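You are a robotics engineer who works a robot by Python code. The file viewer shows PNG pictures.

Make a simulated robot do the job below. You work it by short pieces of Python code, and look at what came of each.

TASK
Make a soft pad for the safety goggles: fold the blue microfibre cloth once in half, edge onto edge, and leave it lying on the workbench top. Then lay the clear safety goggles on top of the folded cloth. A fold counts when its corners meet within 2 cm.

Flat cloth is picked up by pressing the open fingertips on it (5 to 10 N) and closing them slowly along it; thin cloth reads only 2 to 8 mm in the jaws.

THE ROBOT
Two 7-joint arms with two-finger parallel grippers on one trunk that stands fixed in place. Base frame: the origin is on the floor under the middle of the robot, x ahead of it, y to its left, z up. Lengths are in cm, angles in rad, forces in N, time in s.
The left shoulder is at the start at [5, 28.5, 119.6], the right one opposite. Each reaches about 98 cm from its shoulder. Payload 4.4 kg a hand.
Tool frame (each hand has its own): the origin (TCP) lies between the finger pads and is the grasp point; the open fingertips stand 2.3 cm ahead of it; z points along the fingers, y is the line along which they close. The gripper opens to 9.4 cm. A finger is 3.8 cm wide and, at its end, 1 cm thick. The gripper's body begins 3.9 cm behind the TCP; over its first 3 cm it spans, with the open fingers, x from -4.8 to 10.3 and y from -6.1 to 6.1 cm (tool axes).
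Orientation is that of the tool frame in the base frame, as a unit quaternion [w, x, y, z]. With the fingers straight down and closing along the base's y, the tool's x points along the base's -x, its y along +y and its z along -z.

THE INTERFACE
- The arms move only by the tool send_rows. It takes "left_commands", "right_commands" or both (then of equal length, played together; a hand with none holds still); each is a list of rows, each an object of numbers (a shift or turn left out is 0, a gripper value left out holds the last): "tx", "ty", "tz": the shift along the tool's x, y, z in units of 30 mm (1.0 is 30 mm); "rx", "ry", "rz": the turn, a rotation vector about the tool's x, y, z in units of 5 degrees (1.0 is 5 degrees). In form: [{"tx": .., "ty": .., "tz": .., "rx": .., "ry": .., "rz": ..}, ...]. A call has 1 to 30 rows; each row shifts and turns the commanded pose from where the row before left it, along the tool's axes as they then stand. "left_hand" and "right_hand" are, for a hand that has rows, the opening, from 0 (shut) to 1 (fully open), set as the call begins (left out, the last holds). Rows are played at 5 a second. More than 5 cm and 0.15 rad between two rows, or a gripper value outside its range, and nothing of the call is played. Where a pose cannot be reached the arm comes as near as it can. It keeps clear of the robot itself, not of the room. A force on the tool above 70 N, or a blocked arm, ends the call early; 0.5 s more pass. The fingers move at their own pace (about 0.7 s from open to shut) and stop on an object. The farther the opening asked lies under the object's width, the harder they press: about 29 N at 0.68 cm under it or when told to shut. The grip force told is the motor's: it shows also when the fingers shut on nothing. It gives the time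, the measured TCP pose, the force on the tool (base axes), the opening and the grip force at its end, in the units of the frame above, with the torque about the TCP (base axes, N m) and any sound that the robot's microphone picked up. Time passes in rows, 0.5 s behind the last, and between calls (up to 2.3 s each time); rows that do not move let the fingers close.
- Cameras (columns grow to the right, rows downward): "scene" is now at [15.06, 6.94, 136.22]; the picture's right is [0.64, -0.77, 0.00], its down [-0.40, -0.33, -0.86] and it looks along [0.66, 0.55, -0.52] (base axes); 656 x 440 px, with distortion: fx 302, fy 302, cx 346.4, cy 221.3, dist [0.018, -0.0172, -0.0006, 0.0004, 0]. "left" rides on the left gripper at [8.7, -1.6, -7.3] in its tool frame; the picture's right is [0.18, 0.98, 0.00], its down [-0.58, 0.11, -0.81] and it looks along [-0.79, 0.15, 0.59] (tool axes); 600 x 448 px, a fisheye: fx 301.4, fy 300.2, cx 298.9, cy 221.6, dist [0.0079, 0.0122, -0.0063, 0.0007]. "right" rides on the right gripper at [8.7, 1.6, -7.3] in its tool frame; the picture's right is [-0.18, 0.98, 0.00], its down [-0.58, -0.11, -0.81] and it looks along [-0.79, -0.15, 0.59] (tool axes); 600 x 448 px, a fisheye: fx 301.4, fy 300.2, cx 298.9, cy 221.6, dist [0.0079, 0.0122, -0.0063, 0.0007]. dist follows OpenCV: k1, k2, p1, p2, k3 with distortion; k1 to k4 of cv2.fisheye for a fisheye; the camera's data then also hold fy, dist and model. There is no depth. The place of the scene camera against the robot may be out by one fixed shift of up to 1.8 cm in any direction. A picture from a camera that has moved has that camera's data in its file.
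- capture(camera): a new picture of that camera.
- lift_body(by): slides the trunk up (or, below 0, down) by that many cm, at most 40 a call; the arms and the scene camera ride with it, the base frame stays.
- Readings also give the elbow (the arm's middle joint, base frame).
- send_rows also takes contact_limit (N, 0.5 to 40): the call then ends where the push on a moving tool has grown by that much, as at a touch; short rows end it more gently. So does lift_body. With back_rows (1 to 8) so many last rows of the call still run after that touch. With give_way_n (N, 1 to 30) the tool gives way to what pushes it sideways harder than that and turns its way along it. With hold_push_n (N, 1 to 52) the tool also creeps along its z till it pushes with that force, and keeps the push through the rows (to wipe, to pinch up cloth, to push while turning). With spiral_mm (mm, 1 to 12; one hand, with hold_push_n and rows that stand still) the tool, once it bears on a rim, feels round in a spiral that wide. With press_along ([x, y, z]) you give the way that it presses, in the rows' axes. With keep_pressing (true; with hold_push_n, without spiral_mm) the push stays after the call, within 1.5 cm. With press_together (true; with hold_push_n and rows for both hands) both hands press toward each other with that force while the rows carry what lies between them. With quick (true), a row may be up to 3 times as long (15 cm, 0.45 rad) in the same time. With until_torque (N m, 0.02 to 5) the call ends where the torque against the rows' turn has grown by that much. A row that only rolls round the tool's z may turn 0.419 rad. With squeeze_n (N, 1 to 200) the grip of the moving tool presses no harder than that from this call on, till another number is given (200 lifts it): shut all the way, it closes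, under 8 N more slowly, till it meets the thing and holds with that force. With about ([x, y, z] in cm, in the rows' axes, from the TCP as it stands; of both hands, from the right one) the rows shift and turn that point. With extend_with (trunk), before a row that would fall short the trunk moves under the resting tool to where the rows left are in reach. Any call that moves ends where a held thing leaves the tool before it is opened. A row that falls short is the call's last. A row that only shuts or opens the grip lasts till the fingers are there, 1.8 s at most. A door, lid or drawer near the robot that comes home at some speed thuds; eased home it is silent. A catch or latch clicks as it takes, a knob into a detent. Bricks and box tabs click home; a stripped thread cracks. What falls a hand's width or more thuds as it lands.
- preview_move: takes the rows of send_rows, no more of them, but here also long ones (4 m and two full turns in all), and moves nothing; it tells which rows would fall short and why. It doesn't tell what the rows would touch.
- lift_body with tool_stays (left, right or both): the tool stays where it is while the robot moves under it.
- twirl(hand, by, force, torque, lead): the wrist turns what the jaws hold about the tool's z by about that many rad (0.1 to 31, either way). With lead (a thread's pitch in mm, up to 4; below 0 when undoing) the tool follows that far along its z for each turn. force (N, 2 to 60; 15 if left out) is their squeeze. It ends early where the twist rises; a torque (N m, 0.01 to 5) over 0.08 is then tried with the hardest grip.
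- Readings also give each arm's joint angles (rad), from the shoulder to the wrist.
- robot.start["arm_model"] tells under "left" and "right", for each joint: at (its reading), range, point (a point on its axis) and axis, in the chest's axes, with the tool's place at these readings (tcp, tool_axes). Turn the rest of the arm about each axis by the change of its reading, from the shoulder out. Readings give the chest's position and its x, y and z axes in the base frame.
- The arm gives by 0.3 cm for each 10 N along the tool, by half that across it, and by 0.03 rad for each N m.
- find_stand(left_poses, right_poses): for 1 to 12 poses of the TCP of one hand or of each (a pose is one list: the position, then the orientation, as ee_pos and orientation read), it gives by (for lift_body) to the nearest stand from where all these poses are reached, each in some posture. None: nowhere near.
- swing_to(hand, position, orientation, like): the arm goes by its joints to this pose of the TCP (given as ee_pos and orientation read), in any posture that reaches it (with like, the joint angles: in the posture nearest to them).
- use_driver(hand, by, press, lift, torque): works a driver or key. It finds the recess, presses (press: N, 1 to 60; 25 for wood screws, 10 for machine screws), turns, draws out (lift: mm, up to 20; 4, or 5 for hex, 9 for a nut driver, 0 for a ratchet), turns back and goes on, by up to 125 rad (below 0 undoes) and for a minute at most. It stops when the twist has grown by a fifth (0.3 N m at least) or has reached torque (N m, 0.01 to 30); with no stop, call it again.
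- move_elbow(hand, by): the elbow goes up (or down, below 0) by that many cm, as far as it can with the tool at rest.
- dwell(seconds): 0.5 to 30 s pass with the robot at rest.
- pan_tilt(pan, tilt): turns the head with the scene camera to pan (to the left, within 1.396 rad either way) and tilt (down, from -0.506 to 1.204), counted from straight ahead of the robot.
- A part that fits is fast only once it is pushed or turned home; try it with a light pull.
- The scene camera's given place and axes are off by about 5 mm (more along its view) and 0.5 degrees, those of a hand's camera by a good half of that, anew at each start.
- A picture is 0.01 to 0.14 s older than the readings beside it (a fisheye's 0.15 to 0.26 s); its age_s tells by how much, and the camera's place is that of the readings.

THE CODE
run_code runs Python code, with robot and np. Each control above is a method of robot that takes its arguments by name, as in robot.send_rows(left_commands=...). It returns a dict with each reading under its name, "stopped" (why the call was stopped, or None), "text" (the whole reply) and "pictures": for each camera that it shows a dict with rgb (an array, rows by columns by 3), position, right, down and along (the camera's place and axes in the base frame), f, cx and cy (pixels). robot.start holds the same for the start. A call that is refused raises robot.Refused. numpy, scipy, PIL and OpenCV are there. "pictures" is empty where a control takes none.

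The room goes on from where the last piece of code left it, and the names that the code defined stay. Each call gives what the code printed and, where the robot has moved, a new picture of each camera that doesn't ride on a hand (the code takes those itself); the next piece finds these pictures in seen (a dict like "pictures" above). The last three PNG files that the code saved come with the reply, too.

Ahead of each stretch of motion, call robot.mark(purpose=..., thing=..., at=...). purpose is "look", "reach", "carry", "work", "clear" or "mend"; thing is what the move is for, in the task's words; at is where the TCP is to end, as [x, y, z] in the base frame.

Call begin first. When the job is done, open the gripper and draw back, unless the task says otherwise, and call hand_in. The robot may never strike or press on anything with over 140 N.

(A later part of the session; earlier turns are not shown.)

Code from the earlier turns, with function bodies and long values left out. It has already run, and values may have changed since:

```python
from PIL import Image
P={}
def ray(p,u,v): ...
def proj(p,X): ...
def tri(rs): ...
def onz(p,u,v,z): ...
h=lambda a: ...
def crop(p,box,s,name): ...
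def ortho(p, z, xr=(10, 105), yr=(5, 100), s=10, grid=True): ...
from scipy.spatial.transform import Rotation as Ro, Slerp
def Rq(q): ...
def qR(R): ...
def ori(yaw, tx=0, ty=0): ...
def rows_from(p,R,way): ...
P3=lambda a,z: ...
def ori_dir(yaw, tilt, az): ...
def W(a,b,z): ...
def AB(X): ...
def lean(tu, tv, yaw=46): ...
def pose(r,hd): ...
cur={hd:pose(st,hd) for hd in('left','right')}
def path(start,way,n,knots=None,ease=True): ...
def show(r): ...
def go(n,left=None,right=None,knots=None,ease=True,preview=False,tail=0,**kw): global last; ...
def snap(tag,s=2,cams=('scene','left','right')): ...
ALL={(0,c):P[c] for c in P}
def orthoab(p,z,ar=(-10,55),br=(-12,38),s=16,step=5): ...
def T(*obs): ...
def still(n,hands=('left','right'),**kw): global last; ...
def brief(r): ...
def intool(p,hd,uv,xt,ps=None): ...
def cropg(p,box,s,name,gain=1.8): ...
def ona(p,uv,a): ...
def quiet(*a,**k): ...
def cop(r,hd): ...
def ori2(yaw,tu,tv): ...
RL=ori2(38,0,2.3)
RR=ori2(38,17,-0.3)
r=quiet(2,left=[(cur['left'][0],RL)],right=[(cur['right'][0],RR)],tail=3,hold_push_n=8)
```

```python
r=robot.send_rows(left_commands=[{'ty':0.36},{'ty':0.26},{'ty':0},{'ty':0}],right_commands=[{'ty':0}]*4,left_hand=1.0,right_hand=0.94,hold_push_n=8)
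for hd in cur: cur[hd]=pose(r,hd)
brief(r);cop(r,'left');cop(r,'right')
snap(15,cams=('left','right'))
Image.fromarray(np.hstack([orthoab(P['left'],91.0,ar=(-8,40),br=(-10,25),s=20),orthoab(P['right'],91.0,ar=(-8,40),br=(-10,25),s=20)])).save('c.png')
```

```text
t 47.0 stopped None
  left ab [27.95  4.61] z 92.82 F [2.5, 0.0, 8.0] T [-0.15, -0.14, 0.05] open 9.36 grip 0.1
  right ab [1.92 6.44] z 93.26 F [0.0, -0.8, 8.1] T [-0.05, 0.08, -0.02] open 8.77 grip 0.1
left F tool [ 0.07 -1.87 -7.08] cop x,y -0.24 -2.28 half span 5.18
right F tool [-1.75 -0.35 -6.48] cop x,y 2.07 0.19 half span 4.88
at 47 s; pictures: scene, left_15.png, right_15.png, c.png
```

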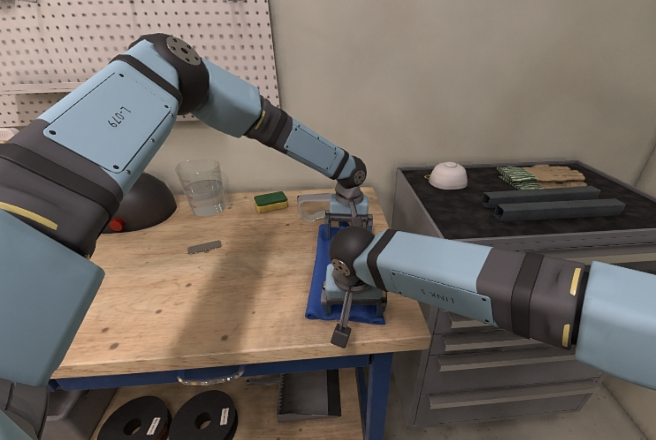

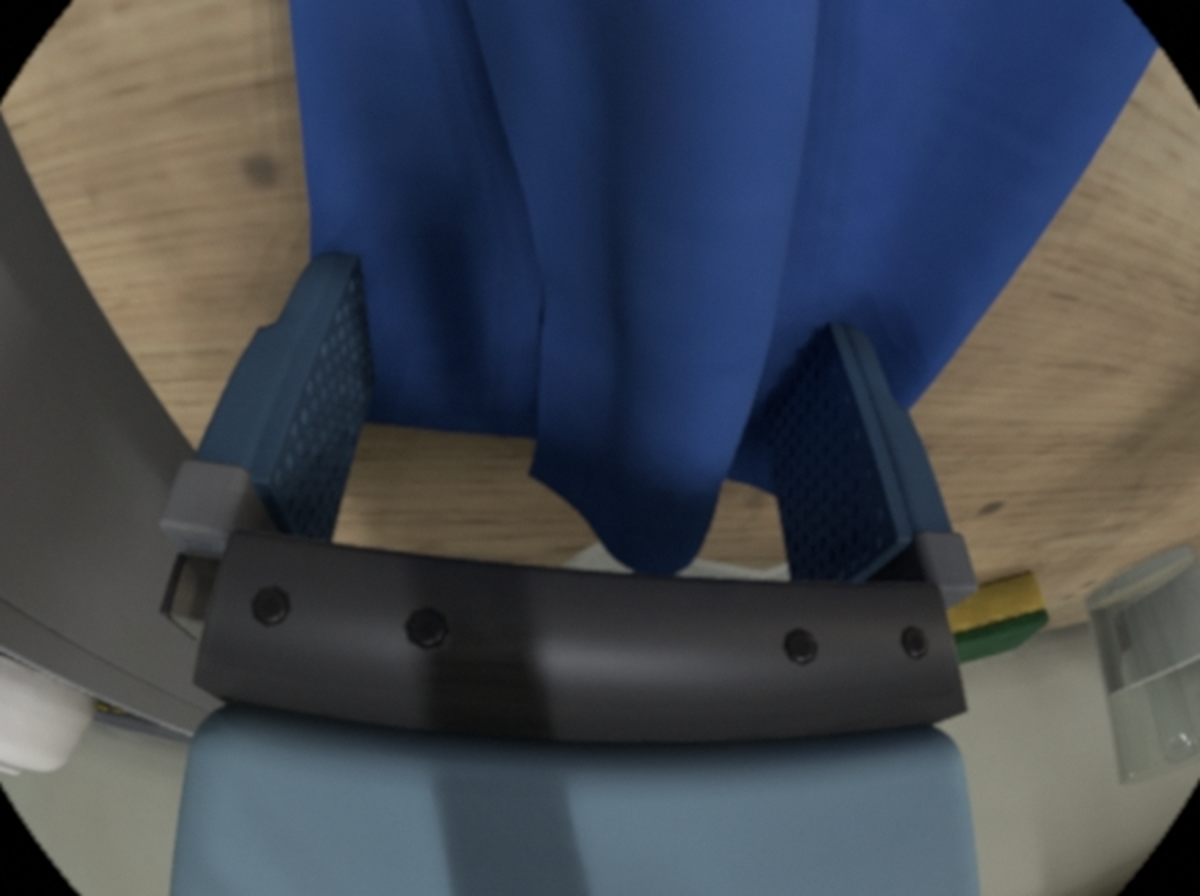

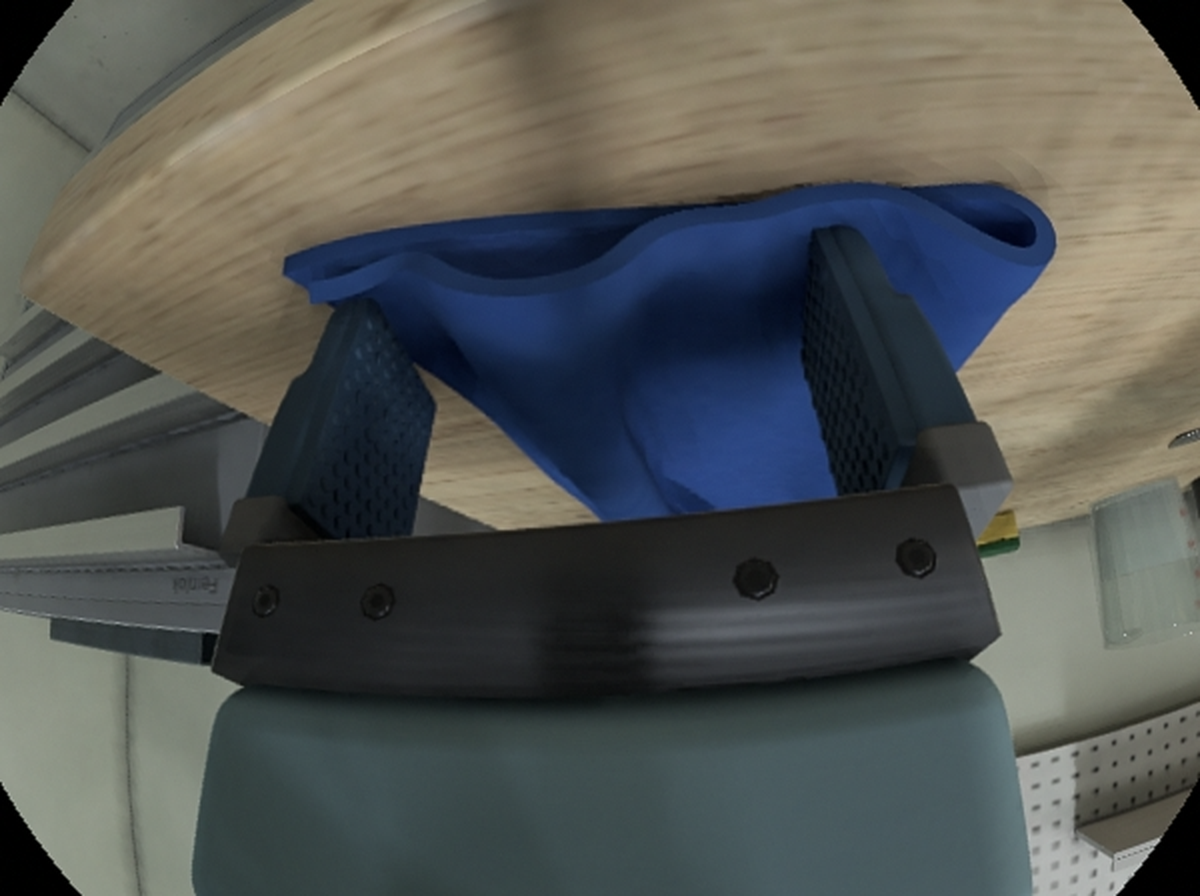

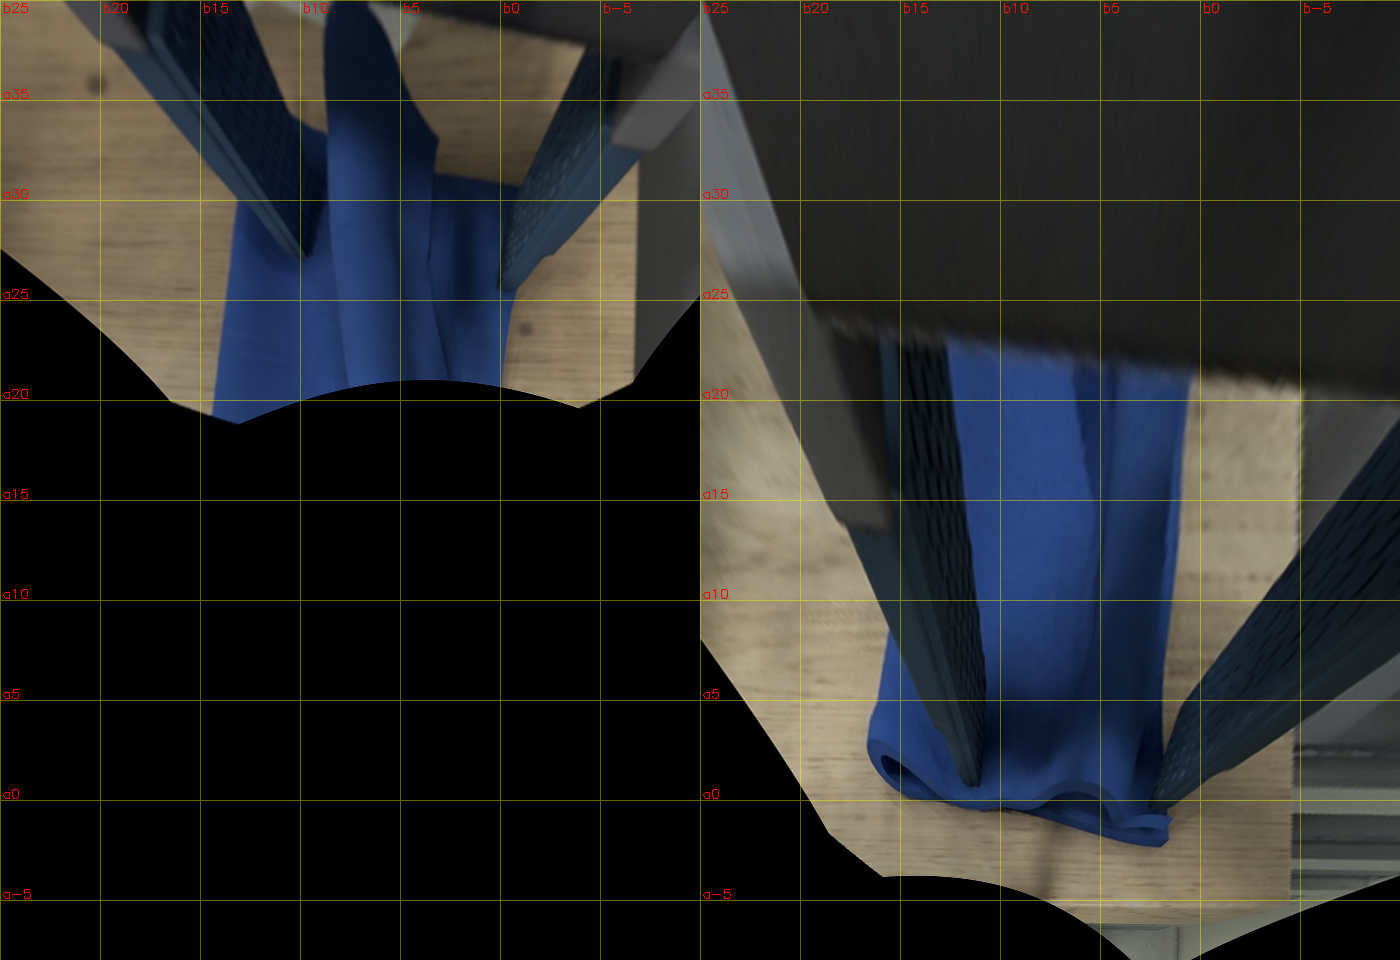

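```python
for a in (31.3,32): print(np.array([ona(P['left'],uv,a) for uv in [(530,473),(585,515),(620,560),(660,576),(700,550),(722,480)]]).round(1).tolist())
RL=ori2(42,0,0)
robot.mark(purpose='mend',thing='blue microfibre cloth',at=list(W(28.8,6.1,95.2)))
r=quiet(3,left=[(W(28.1,4.8,94.3),ori2(39,0,1.5)),(W(28.7,5.6,95.45),RL)])
snap(16,cams=('left',))
print(T((15,'left',(530,473)),(16,'left',(530,473))))
```

```text
[[31.3, 3.2, 92.1], [31.3, 4.5, 93.3], [31.3, 5.3, 94.4], [31.3, 6.2, 94.8], [31.3, 7.1, 94.2], [31.3, 7.9, 92.3]]
[[32.0, 3.2, 91.6], [32.0, 4.6, 92.9], [32.0, 5.4, 94.1], [32.0, 6.3, 94.5], [32.0, 7.3, 93.9], [32.0, 8.2, 91.9]]
t 49.0 stopped None
  left ab [28.75  5.84] z 95.03 F [0.2, 0.0, -0.4] T [-0.04, 0.01, 0.0] open 9.36 grip 0.0
  right ab [1.94 6.45] z 93.25 F [-1.0, -1.1, 8.7] T [-0.09, 0.14, 0.0] open 8.77 grip 0.1
(array([  8.48,   4.89, 108.28]), [1.21, 1.21])
at 49 s; pictures: scene, left_16.png
```

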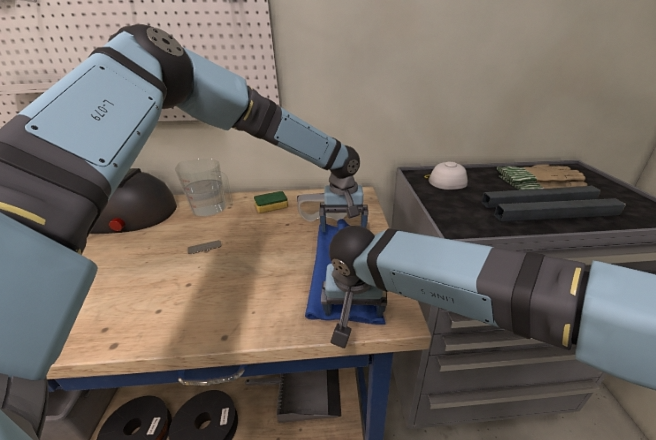

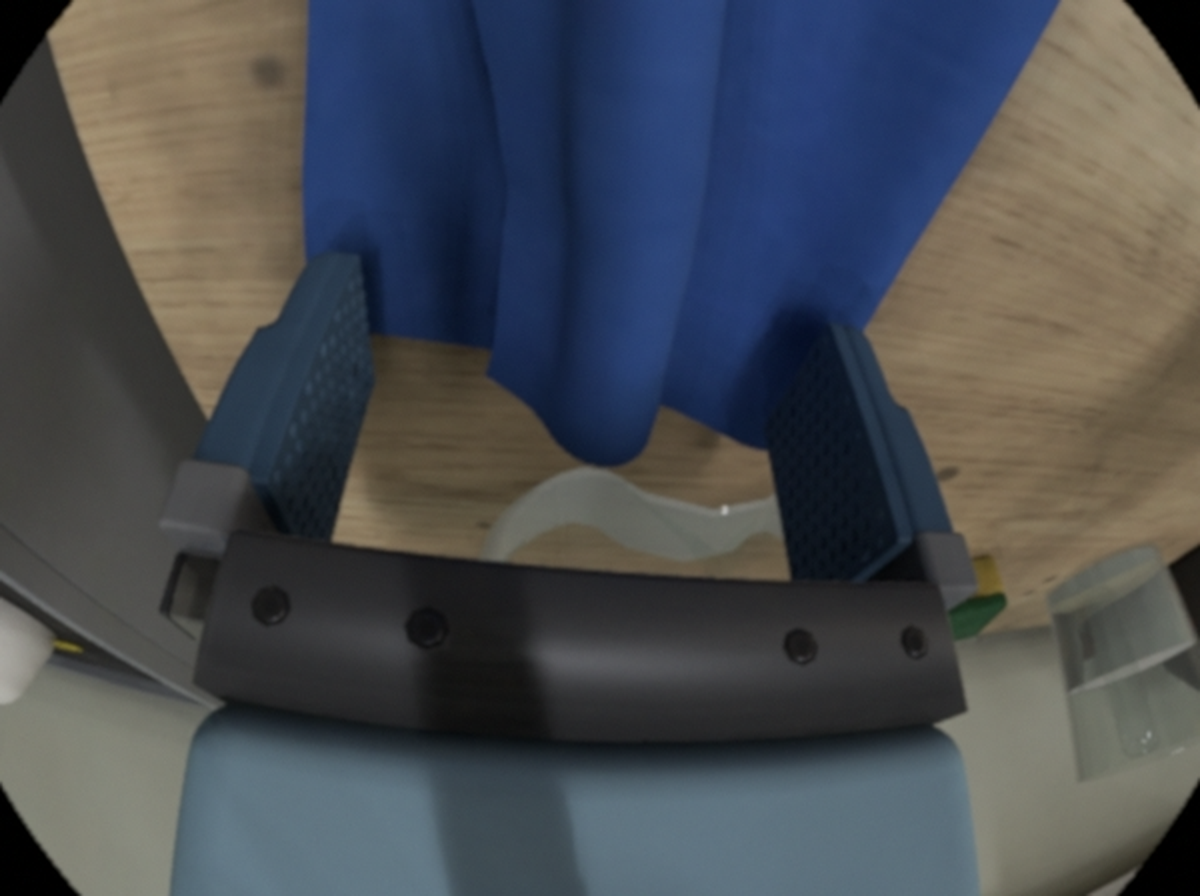

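```python
print('corner',T((15,'left',(530,473)),(16,'left',(486,374))),'crest',T((15,'left',(660,576)),(16,'left',(607,466))))
for a in (31.3,32): print(np.array([ona(P['left'],uv,a) for uv in [(486,374),(535,412),(565,450),(607,466),(645,445),(661,405),(720,432),(765,450)]]).round(1).tolist())
cropg(P['left'],(140,0,450,260),4,'a.png',2.0)
Image.fromarray(orthoab(P['left'],91.0,ar=(15,40),br=(-10,20),s=30)).save('c.png')
```

```text
corner (array([30.78,  3.31, 92.42]), [0.04, 0.04]) crest (array([30.44,  6.11, 95.17]), [0.1, 0.1])
[[31.3, 3.3, 91.9], [31.3, 4.6, 93.1], [31.3, 5.4, 94.2], [31.3, 6.3, 94.6], [31.3, 7.3, 93.9], [31.3, 7.7, 92.6], [31.3, 9.2, 93.4], [31.3, 10.3, 93.8]]
[[32.0, 3.2, 91.3], [32.0, 4.6, 92.5], [32.0, 5.4, 93.7], [32.0, 6.4, 94.1], [32.0, 7.4, 93.4], [32.0, 7.9, 92.0], [32.0, 9.5, 92.8], [32.0, 10.7, 93.3]]
at 49 s; pictures: a.png, c.png
```

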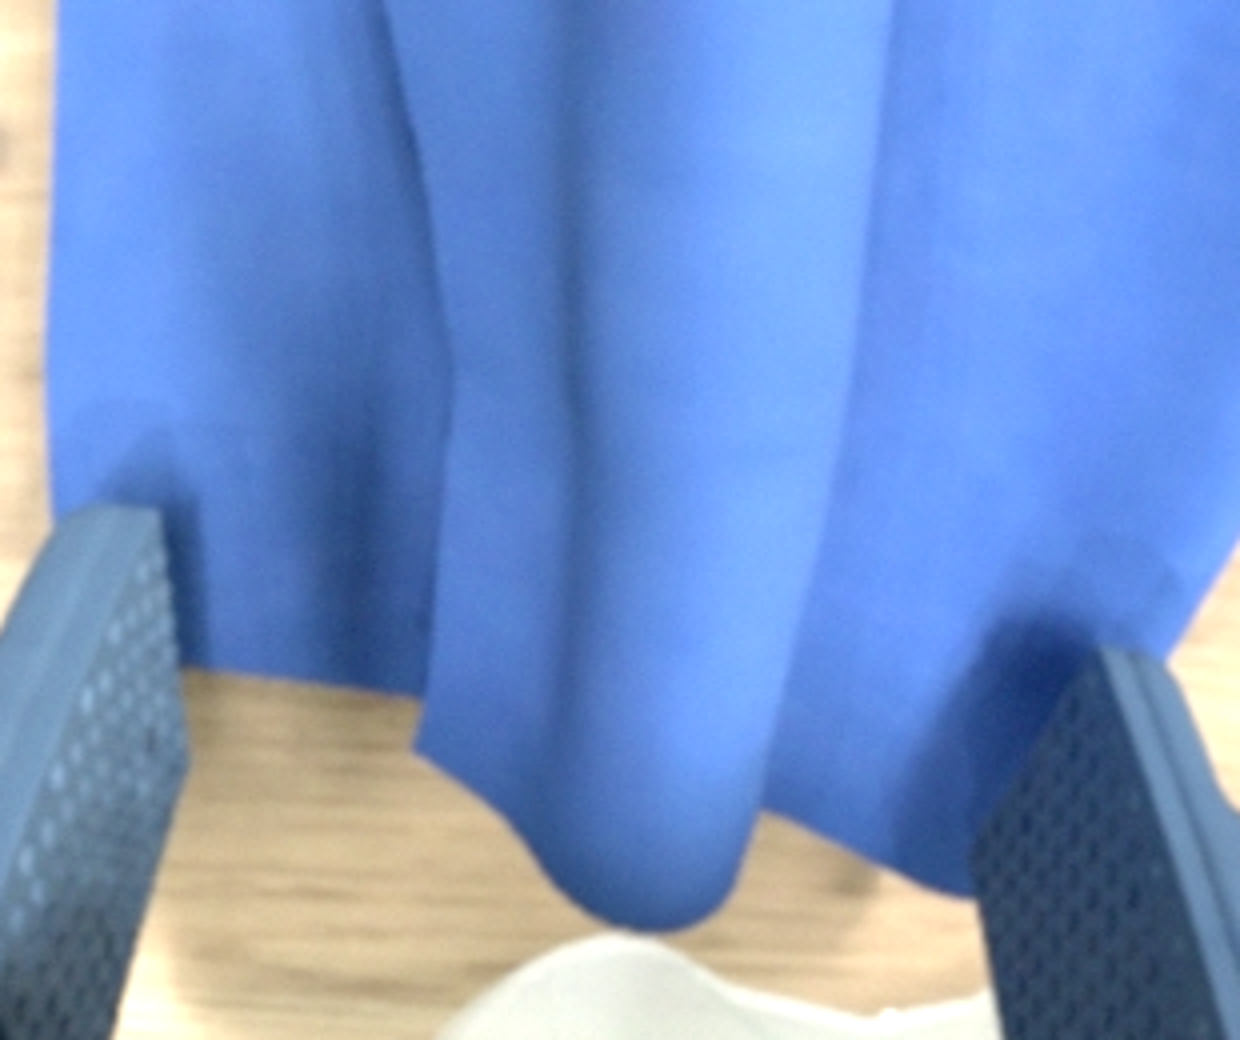

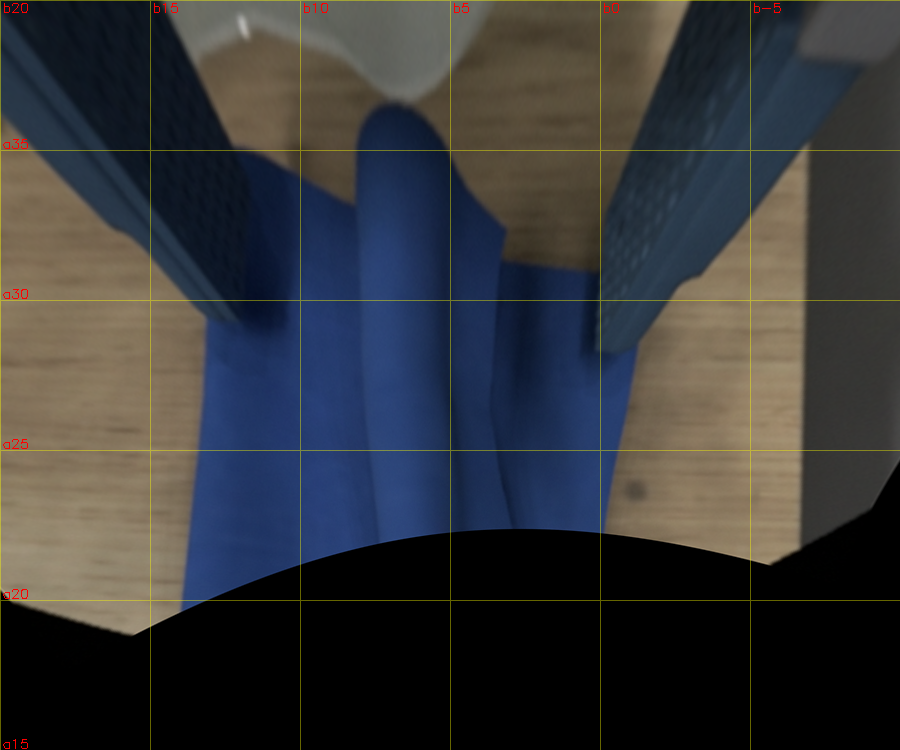

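```python
r=quiet(2,left=[(W(28.5,6.0,95.6),RL)],tail=7,left_hand=0,squeeze_n=9)
snap(17,cams=('left',))
cropg(P['left'],(140,0,450,270),4,'a.png',2.0)
```

```text
t 51.3 stopped None
  left ab [28.5  5.9] z 95.56 F [-0.2, 0.1, -0.4] T [-0.01, -0.01, 0.01] open 6.38 grip 0.0
  right ab [1.94 6.44] z 93.25 F [-0.7, -0.7, 9.8] T [-0.1, 0.09, 0.0] open 8.77 grip 0.0
at 52 s; pictures: scene, left_17.png, a.png
```

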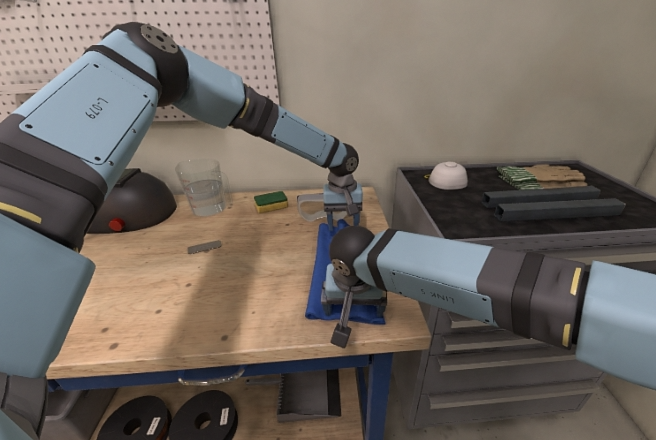

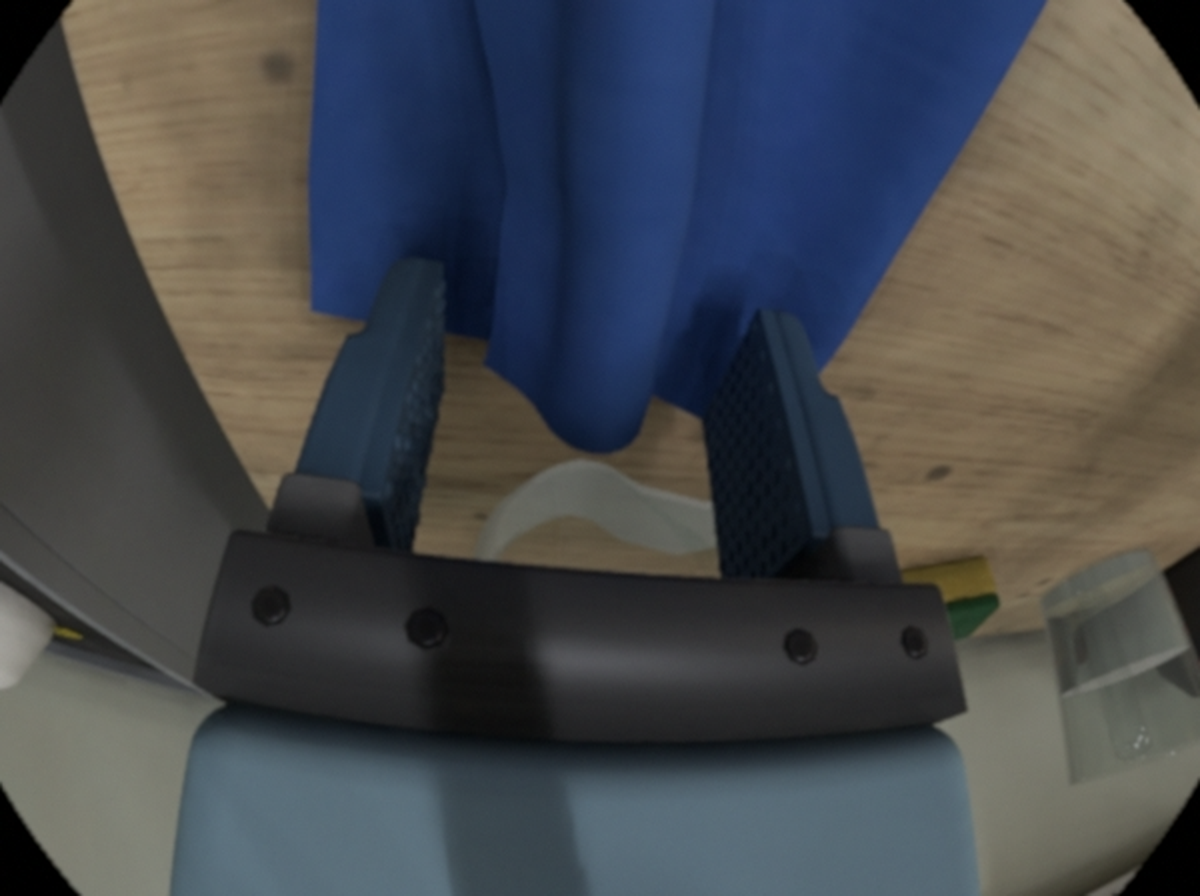

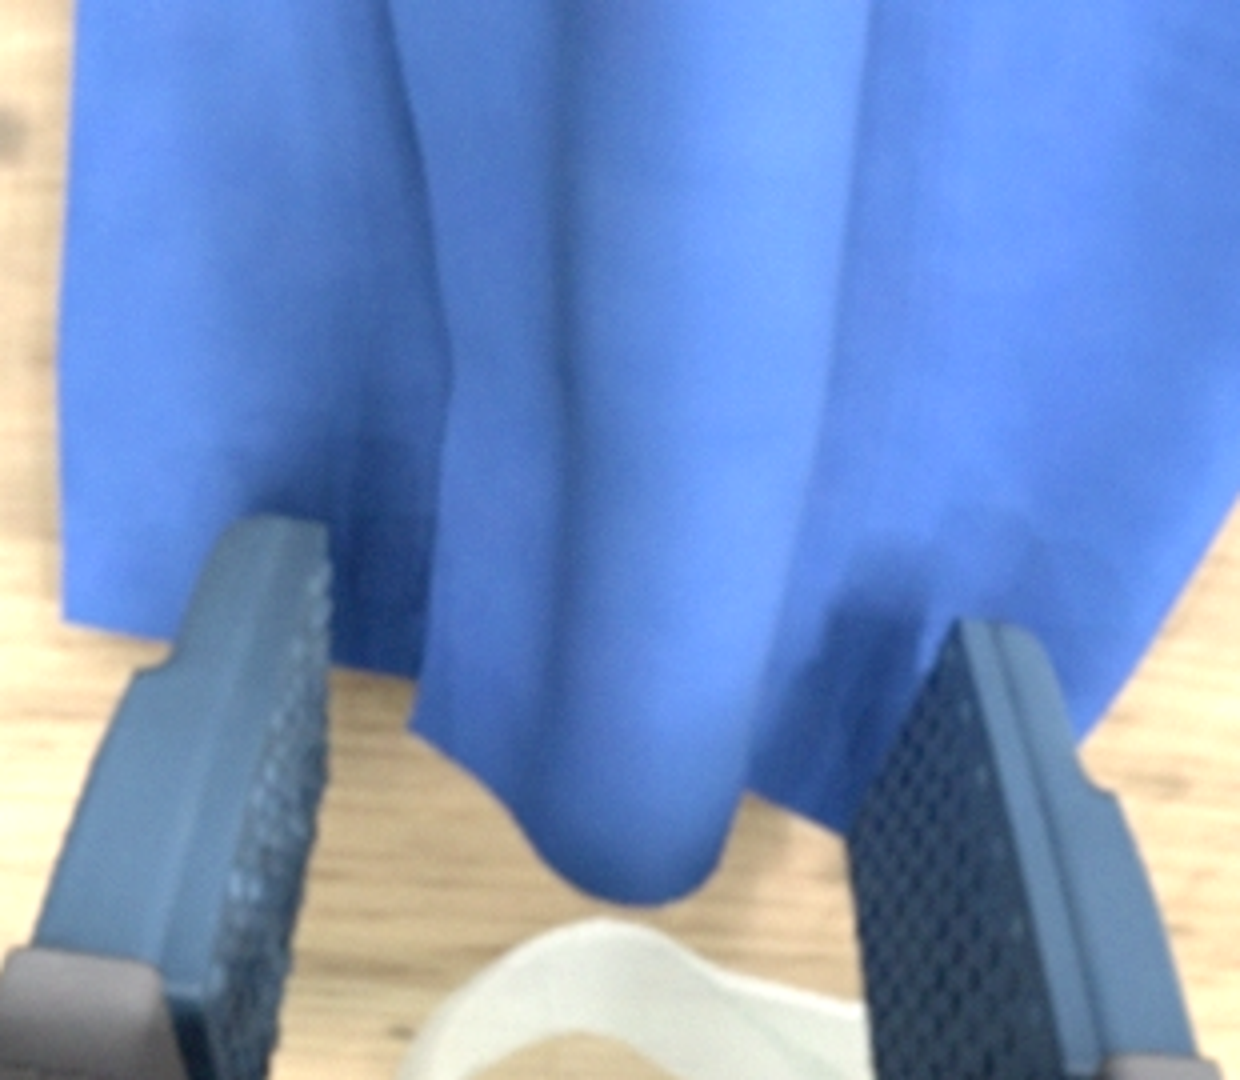

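```python
print('lower far corner',AB(onz(P['left'],*h((312,310)),90.9)))
r=still(12,hands=('left',),left_hand=0); brief(r)
snap(18,cams=('left',))
cropg(P['left'],(140,0,450,270),4,'a.png',2.0)
```

```text
lower far corner [30.61 -1.78]
t 56.4 stopped None
  left ab [28.5  5.9] z 95.54 F [-0.6, 0.6, 1.0] T [0.01, 0.0, 0.02] open 0.6 grip 6.6
  right ab [1.94 6.44] z 93.25 F [-0.5, -1.4, 8.0] T [-0.07, 0.13, 0.0] open 8.77 grip 0.1
at 56 s; pictures: scene, left_18.png, a.png
```

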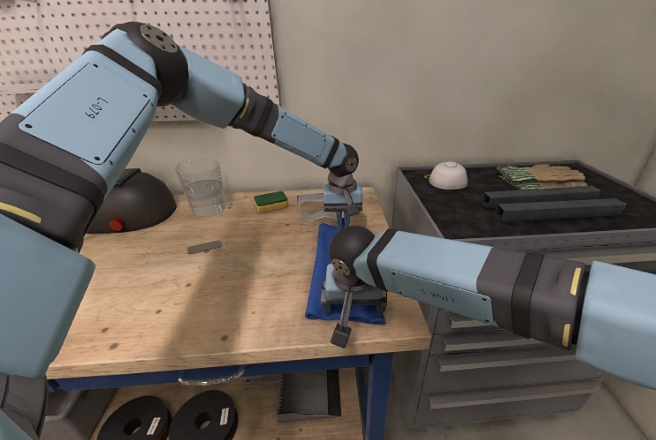

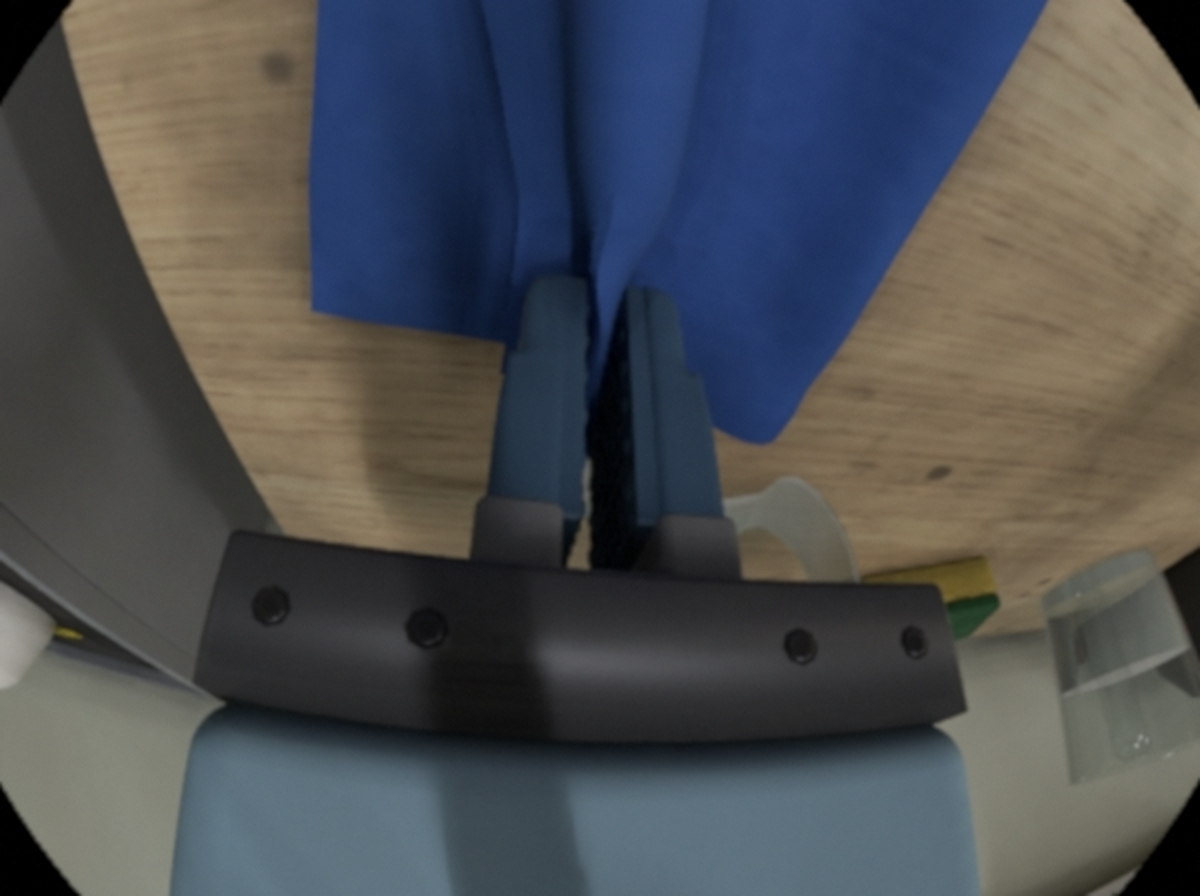

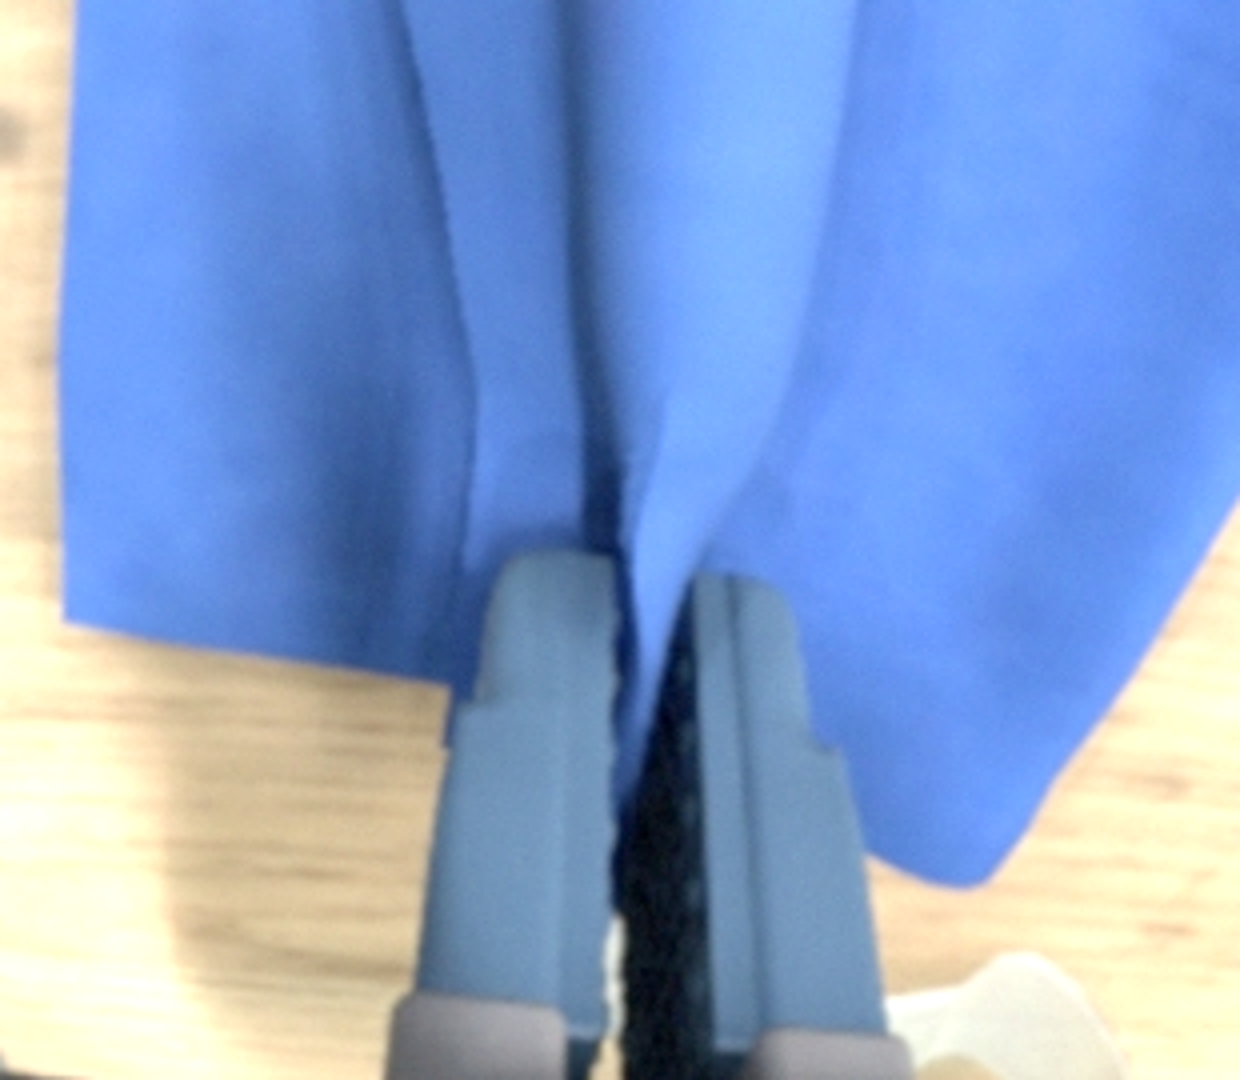

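```python
Lw=[(W(28.4,5.0,96.7),ori2(42,0,-8)),(W(28.3,2.8,96.5),ori2(41,0,-14)),(W(28.4,2.2,94.1),ori2(40,0,0))]
go(10,left=Lw,preview=True)
robot.mark(purpose='mend',thing='blue microfibre cloth',at=list(Lw[-1][0]))
r=quiet(10,left=Lw)
snap(19,cams=('left','right'))
cropg(P['left'],(140,0,450,270),4,'a.png',2.0)
```

```text
left max step 1.19 0.071
every row is in reach
t 58.9 stopped None
  left ab [28.51  2.23] z 94.22 F [0.1, 0.5, 0.7] T [-0.05, -0.05, 0.0] open 0.53 grip 10.0
  right ab [1.94 6.44] z 93.26 F [-0.4, -2.1, 8.3] T [-0.08, 0.09, 0.01] open 8.77 grip 0.0
at 59 s; pictures: scene, left_19.png, right_19.png, a.png
```

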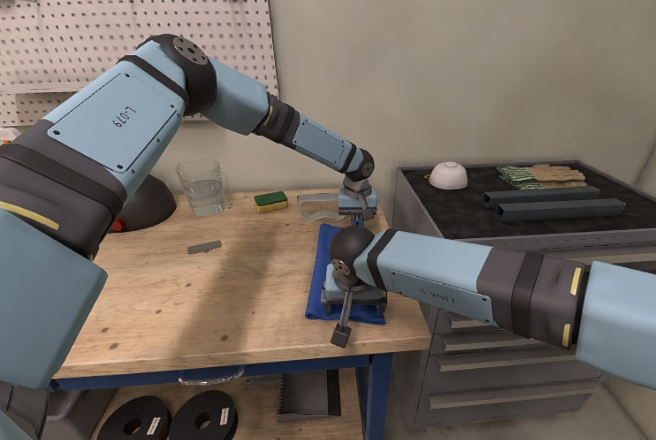

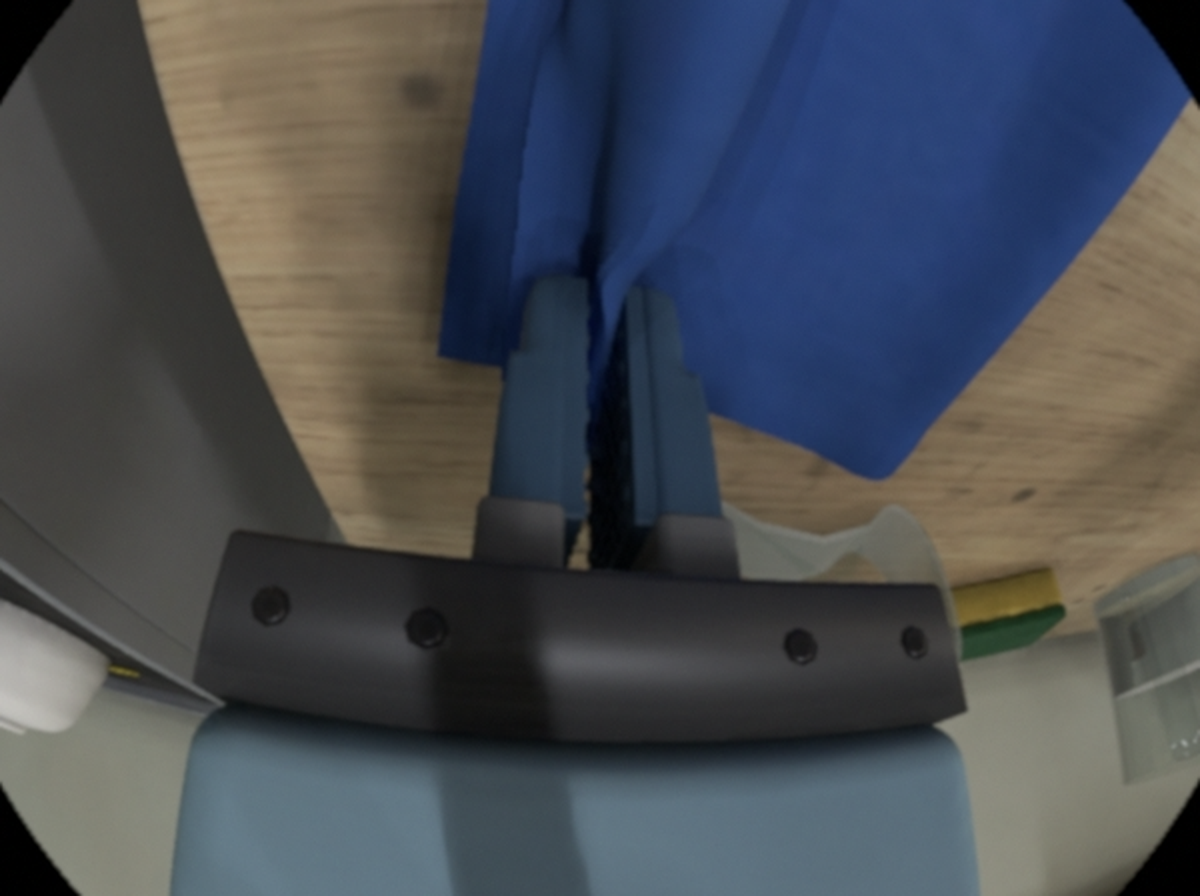

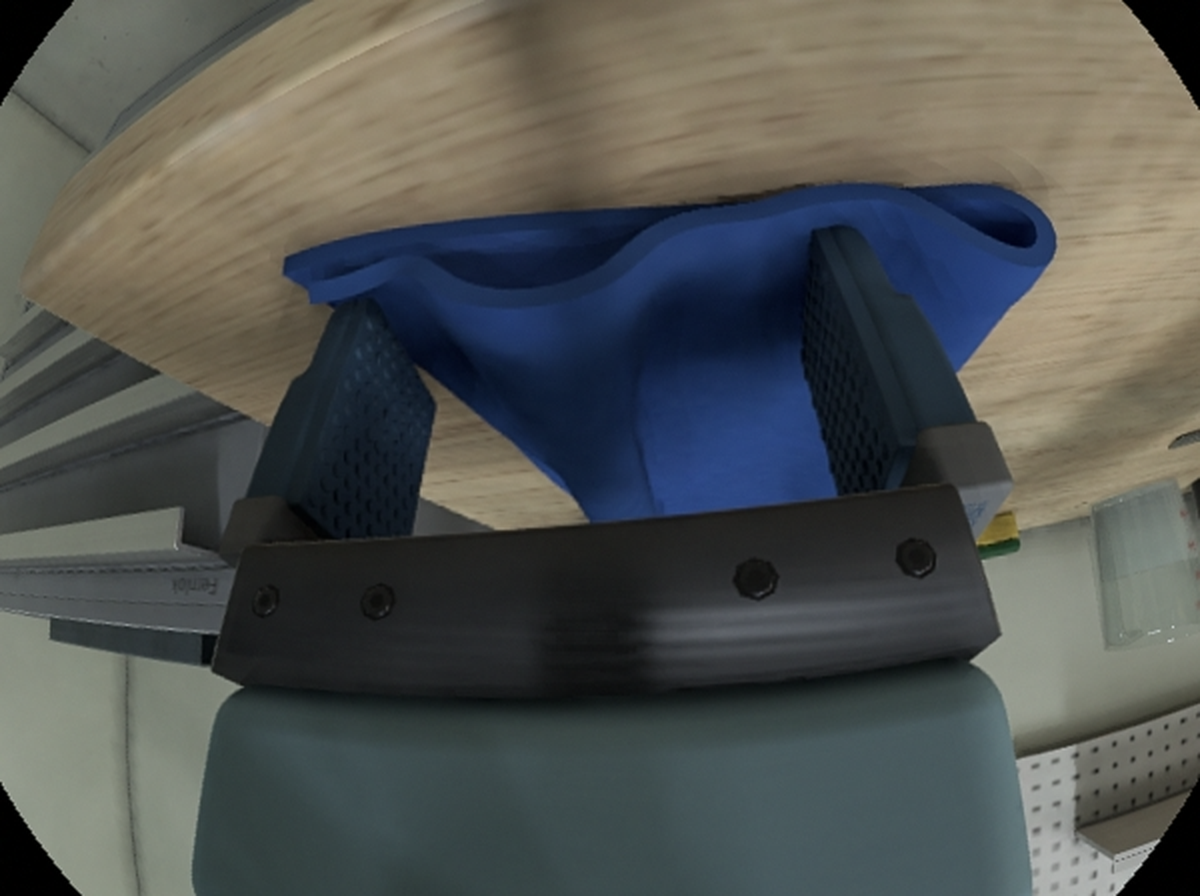

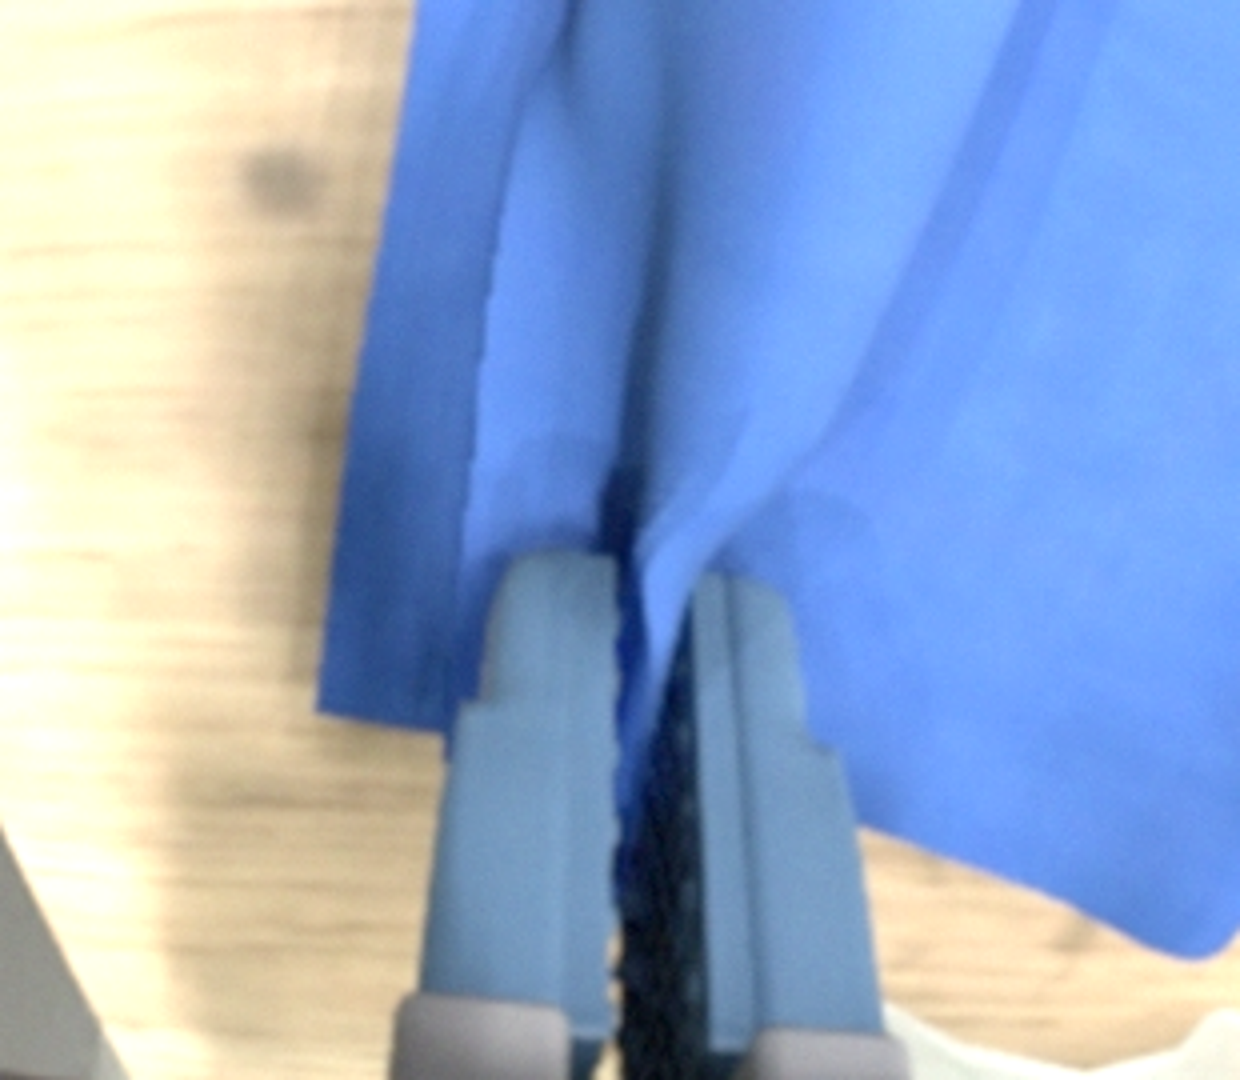

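```python
print('lower',AB(onz(P['left'],*h((439,356)),90.9)),'upper',AB(onz(P['left'],*h((501,380)),91.5)))
robot.mark(purpose='mend',thing='blue microfibre cloth',at=list(W(28.5,3.2,93.0)))
r=robot.send_rows(left_commands=[{'tz':0.15},{'tz':0.1}]+[{'tz':0}]*5,left_hand=0.125,hold_push_n=8)
for hd in cur: cur[hd]=pose(r,hd)
brief(r);cop(r,'left')
snap(20,cams=('left',))
cropg(P['left'],(140,0,450,270),4,'a.png',2.0)
```

```text
lower [30.48 -1.56] upper [30.65  0.1 ]
t 60.5 stopped None
  left ab [28.55  2.31] z 93.03 F [-1.3, 0.1, 7.5] T [0.01, 0.03, 0.02] open 1.17 grip 0.9
  right ab [1.92 6.45] z 93.27 F [0.7, 0.5, 7.7] T [-0.03, 0.06, 0.01] open 8.78 grip 0.0
left F tool [ 0.4   0.75 -4.14] cop x,y 0.18 0.23 half span 1.08
at 60 s; pictures: scene, left_20.png, a.png
```

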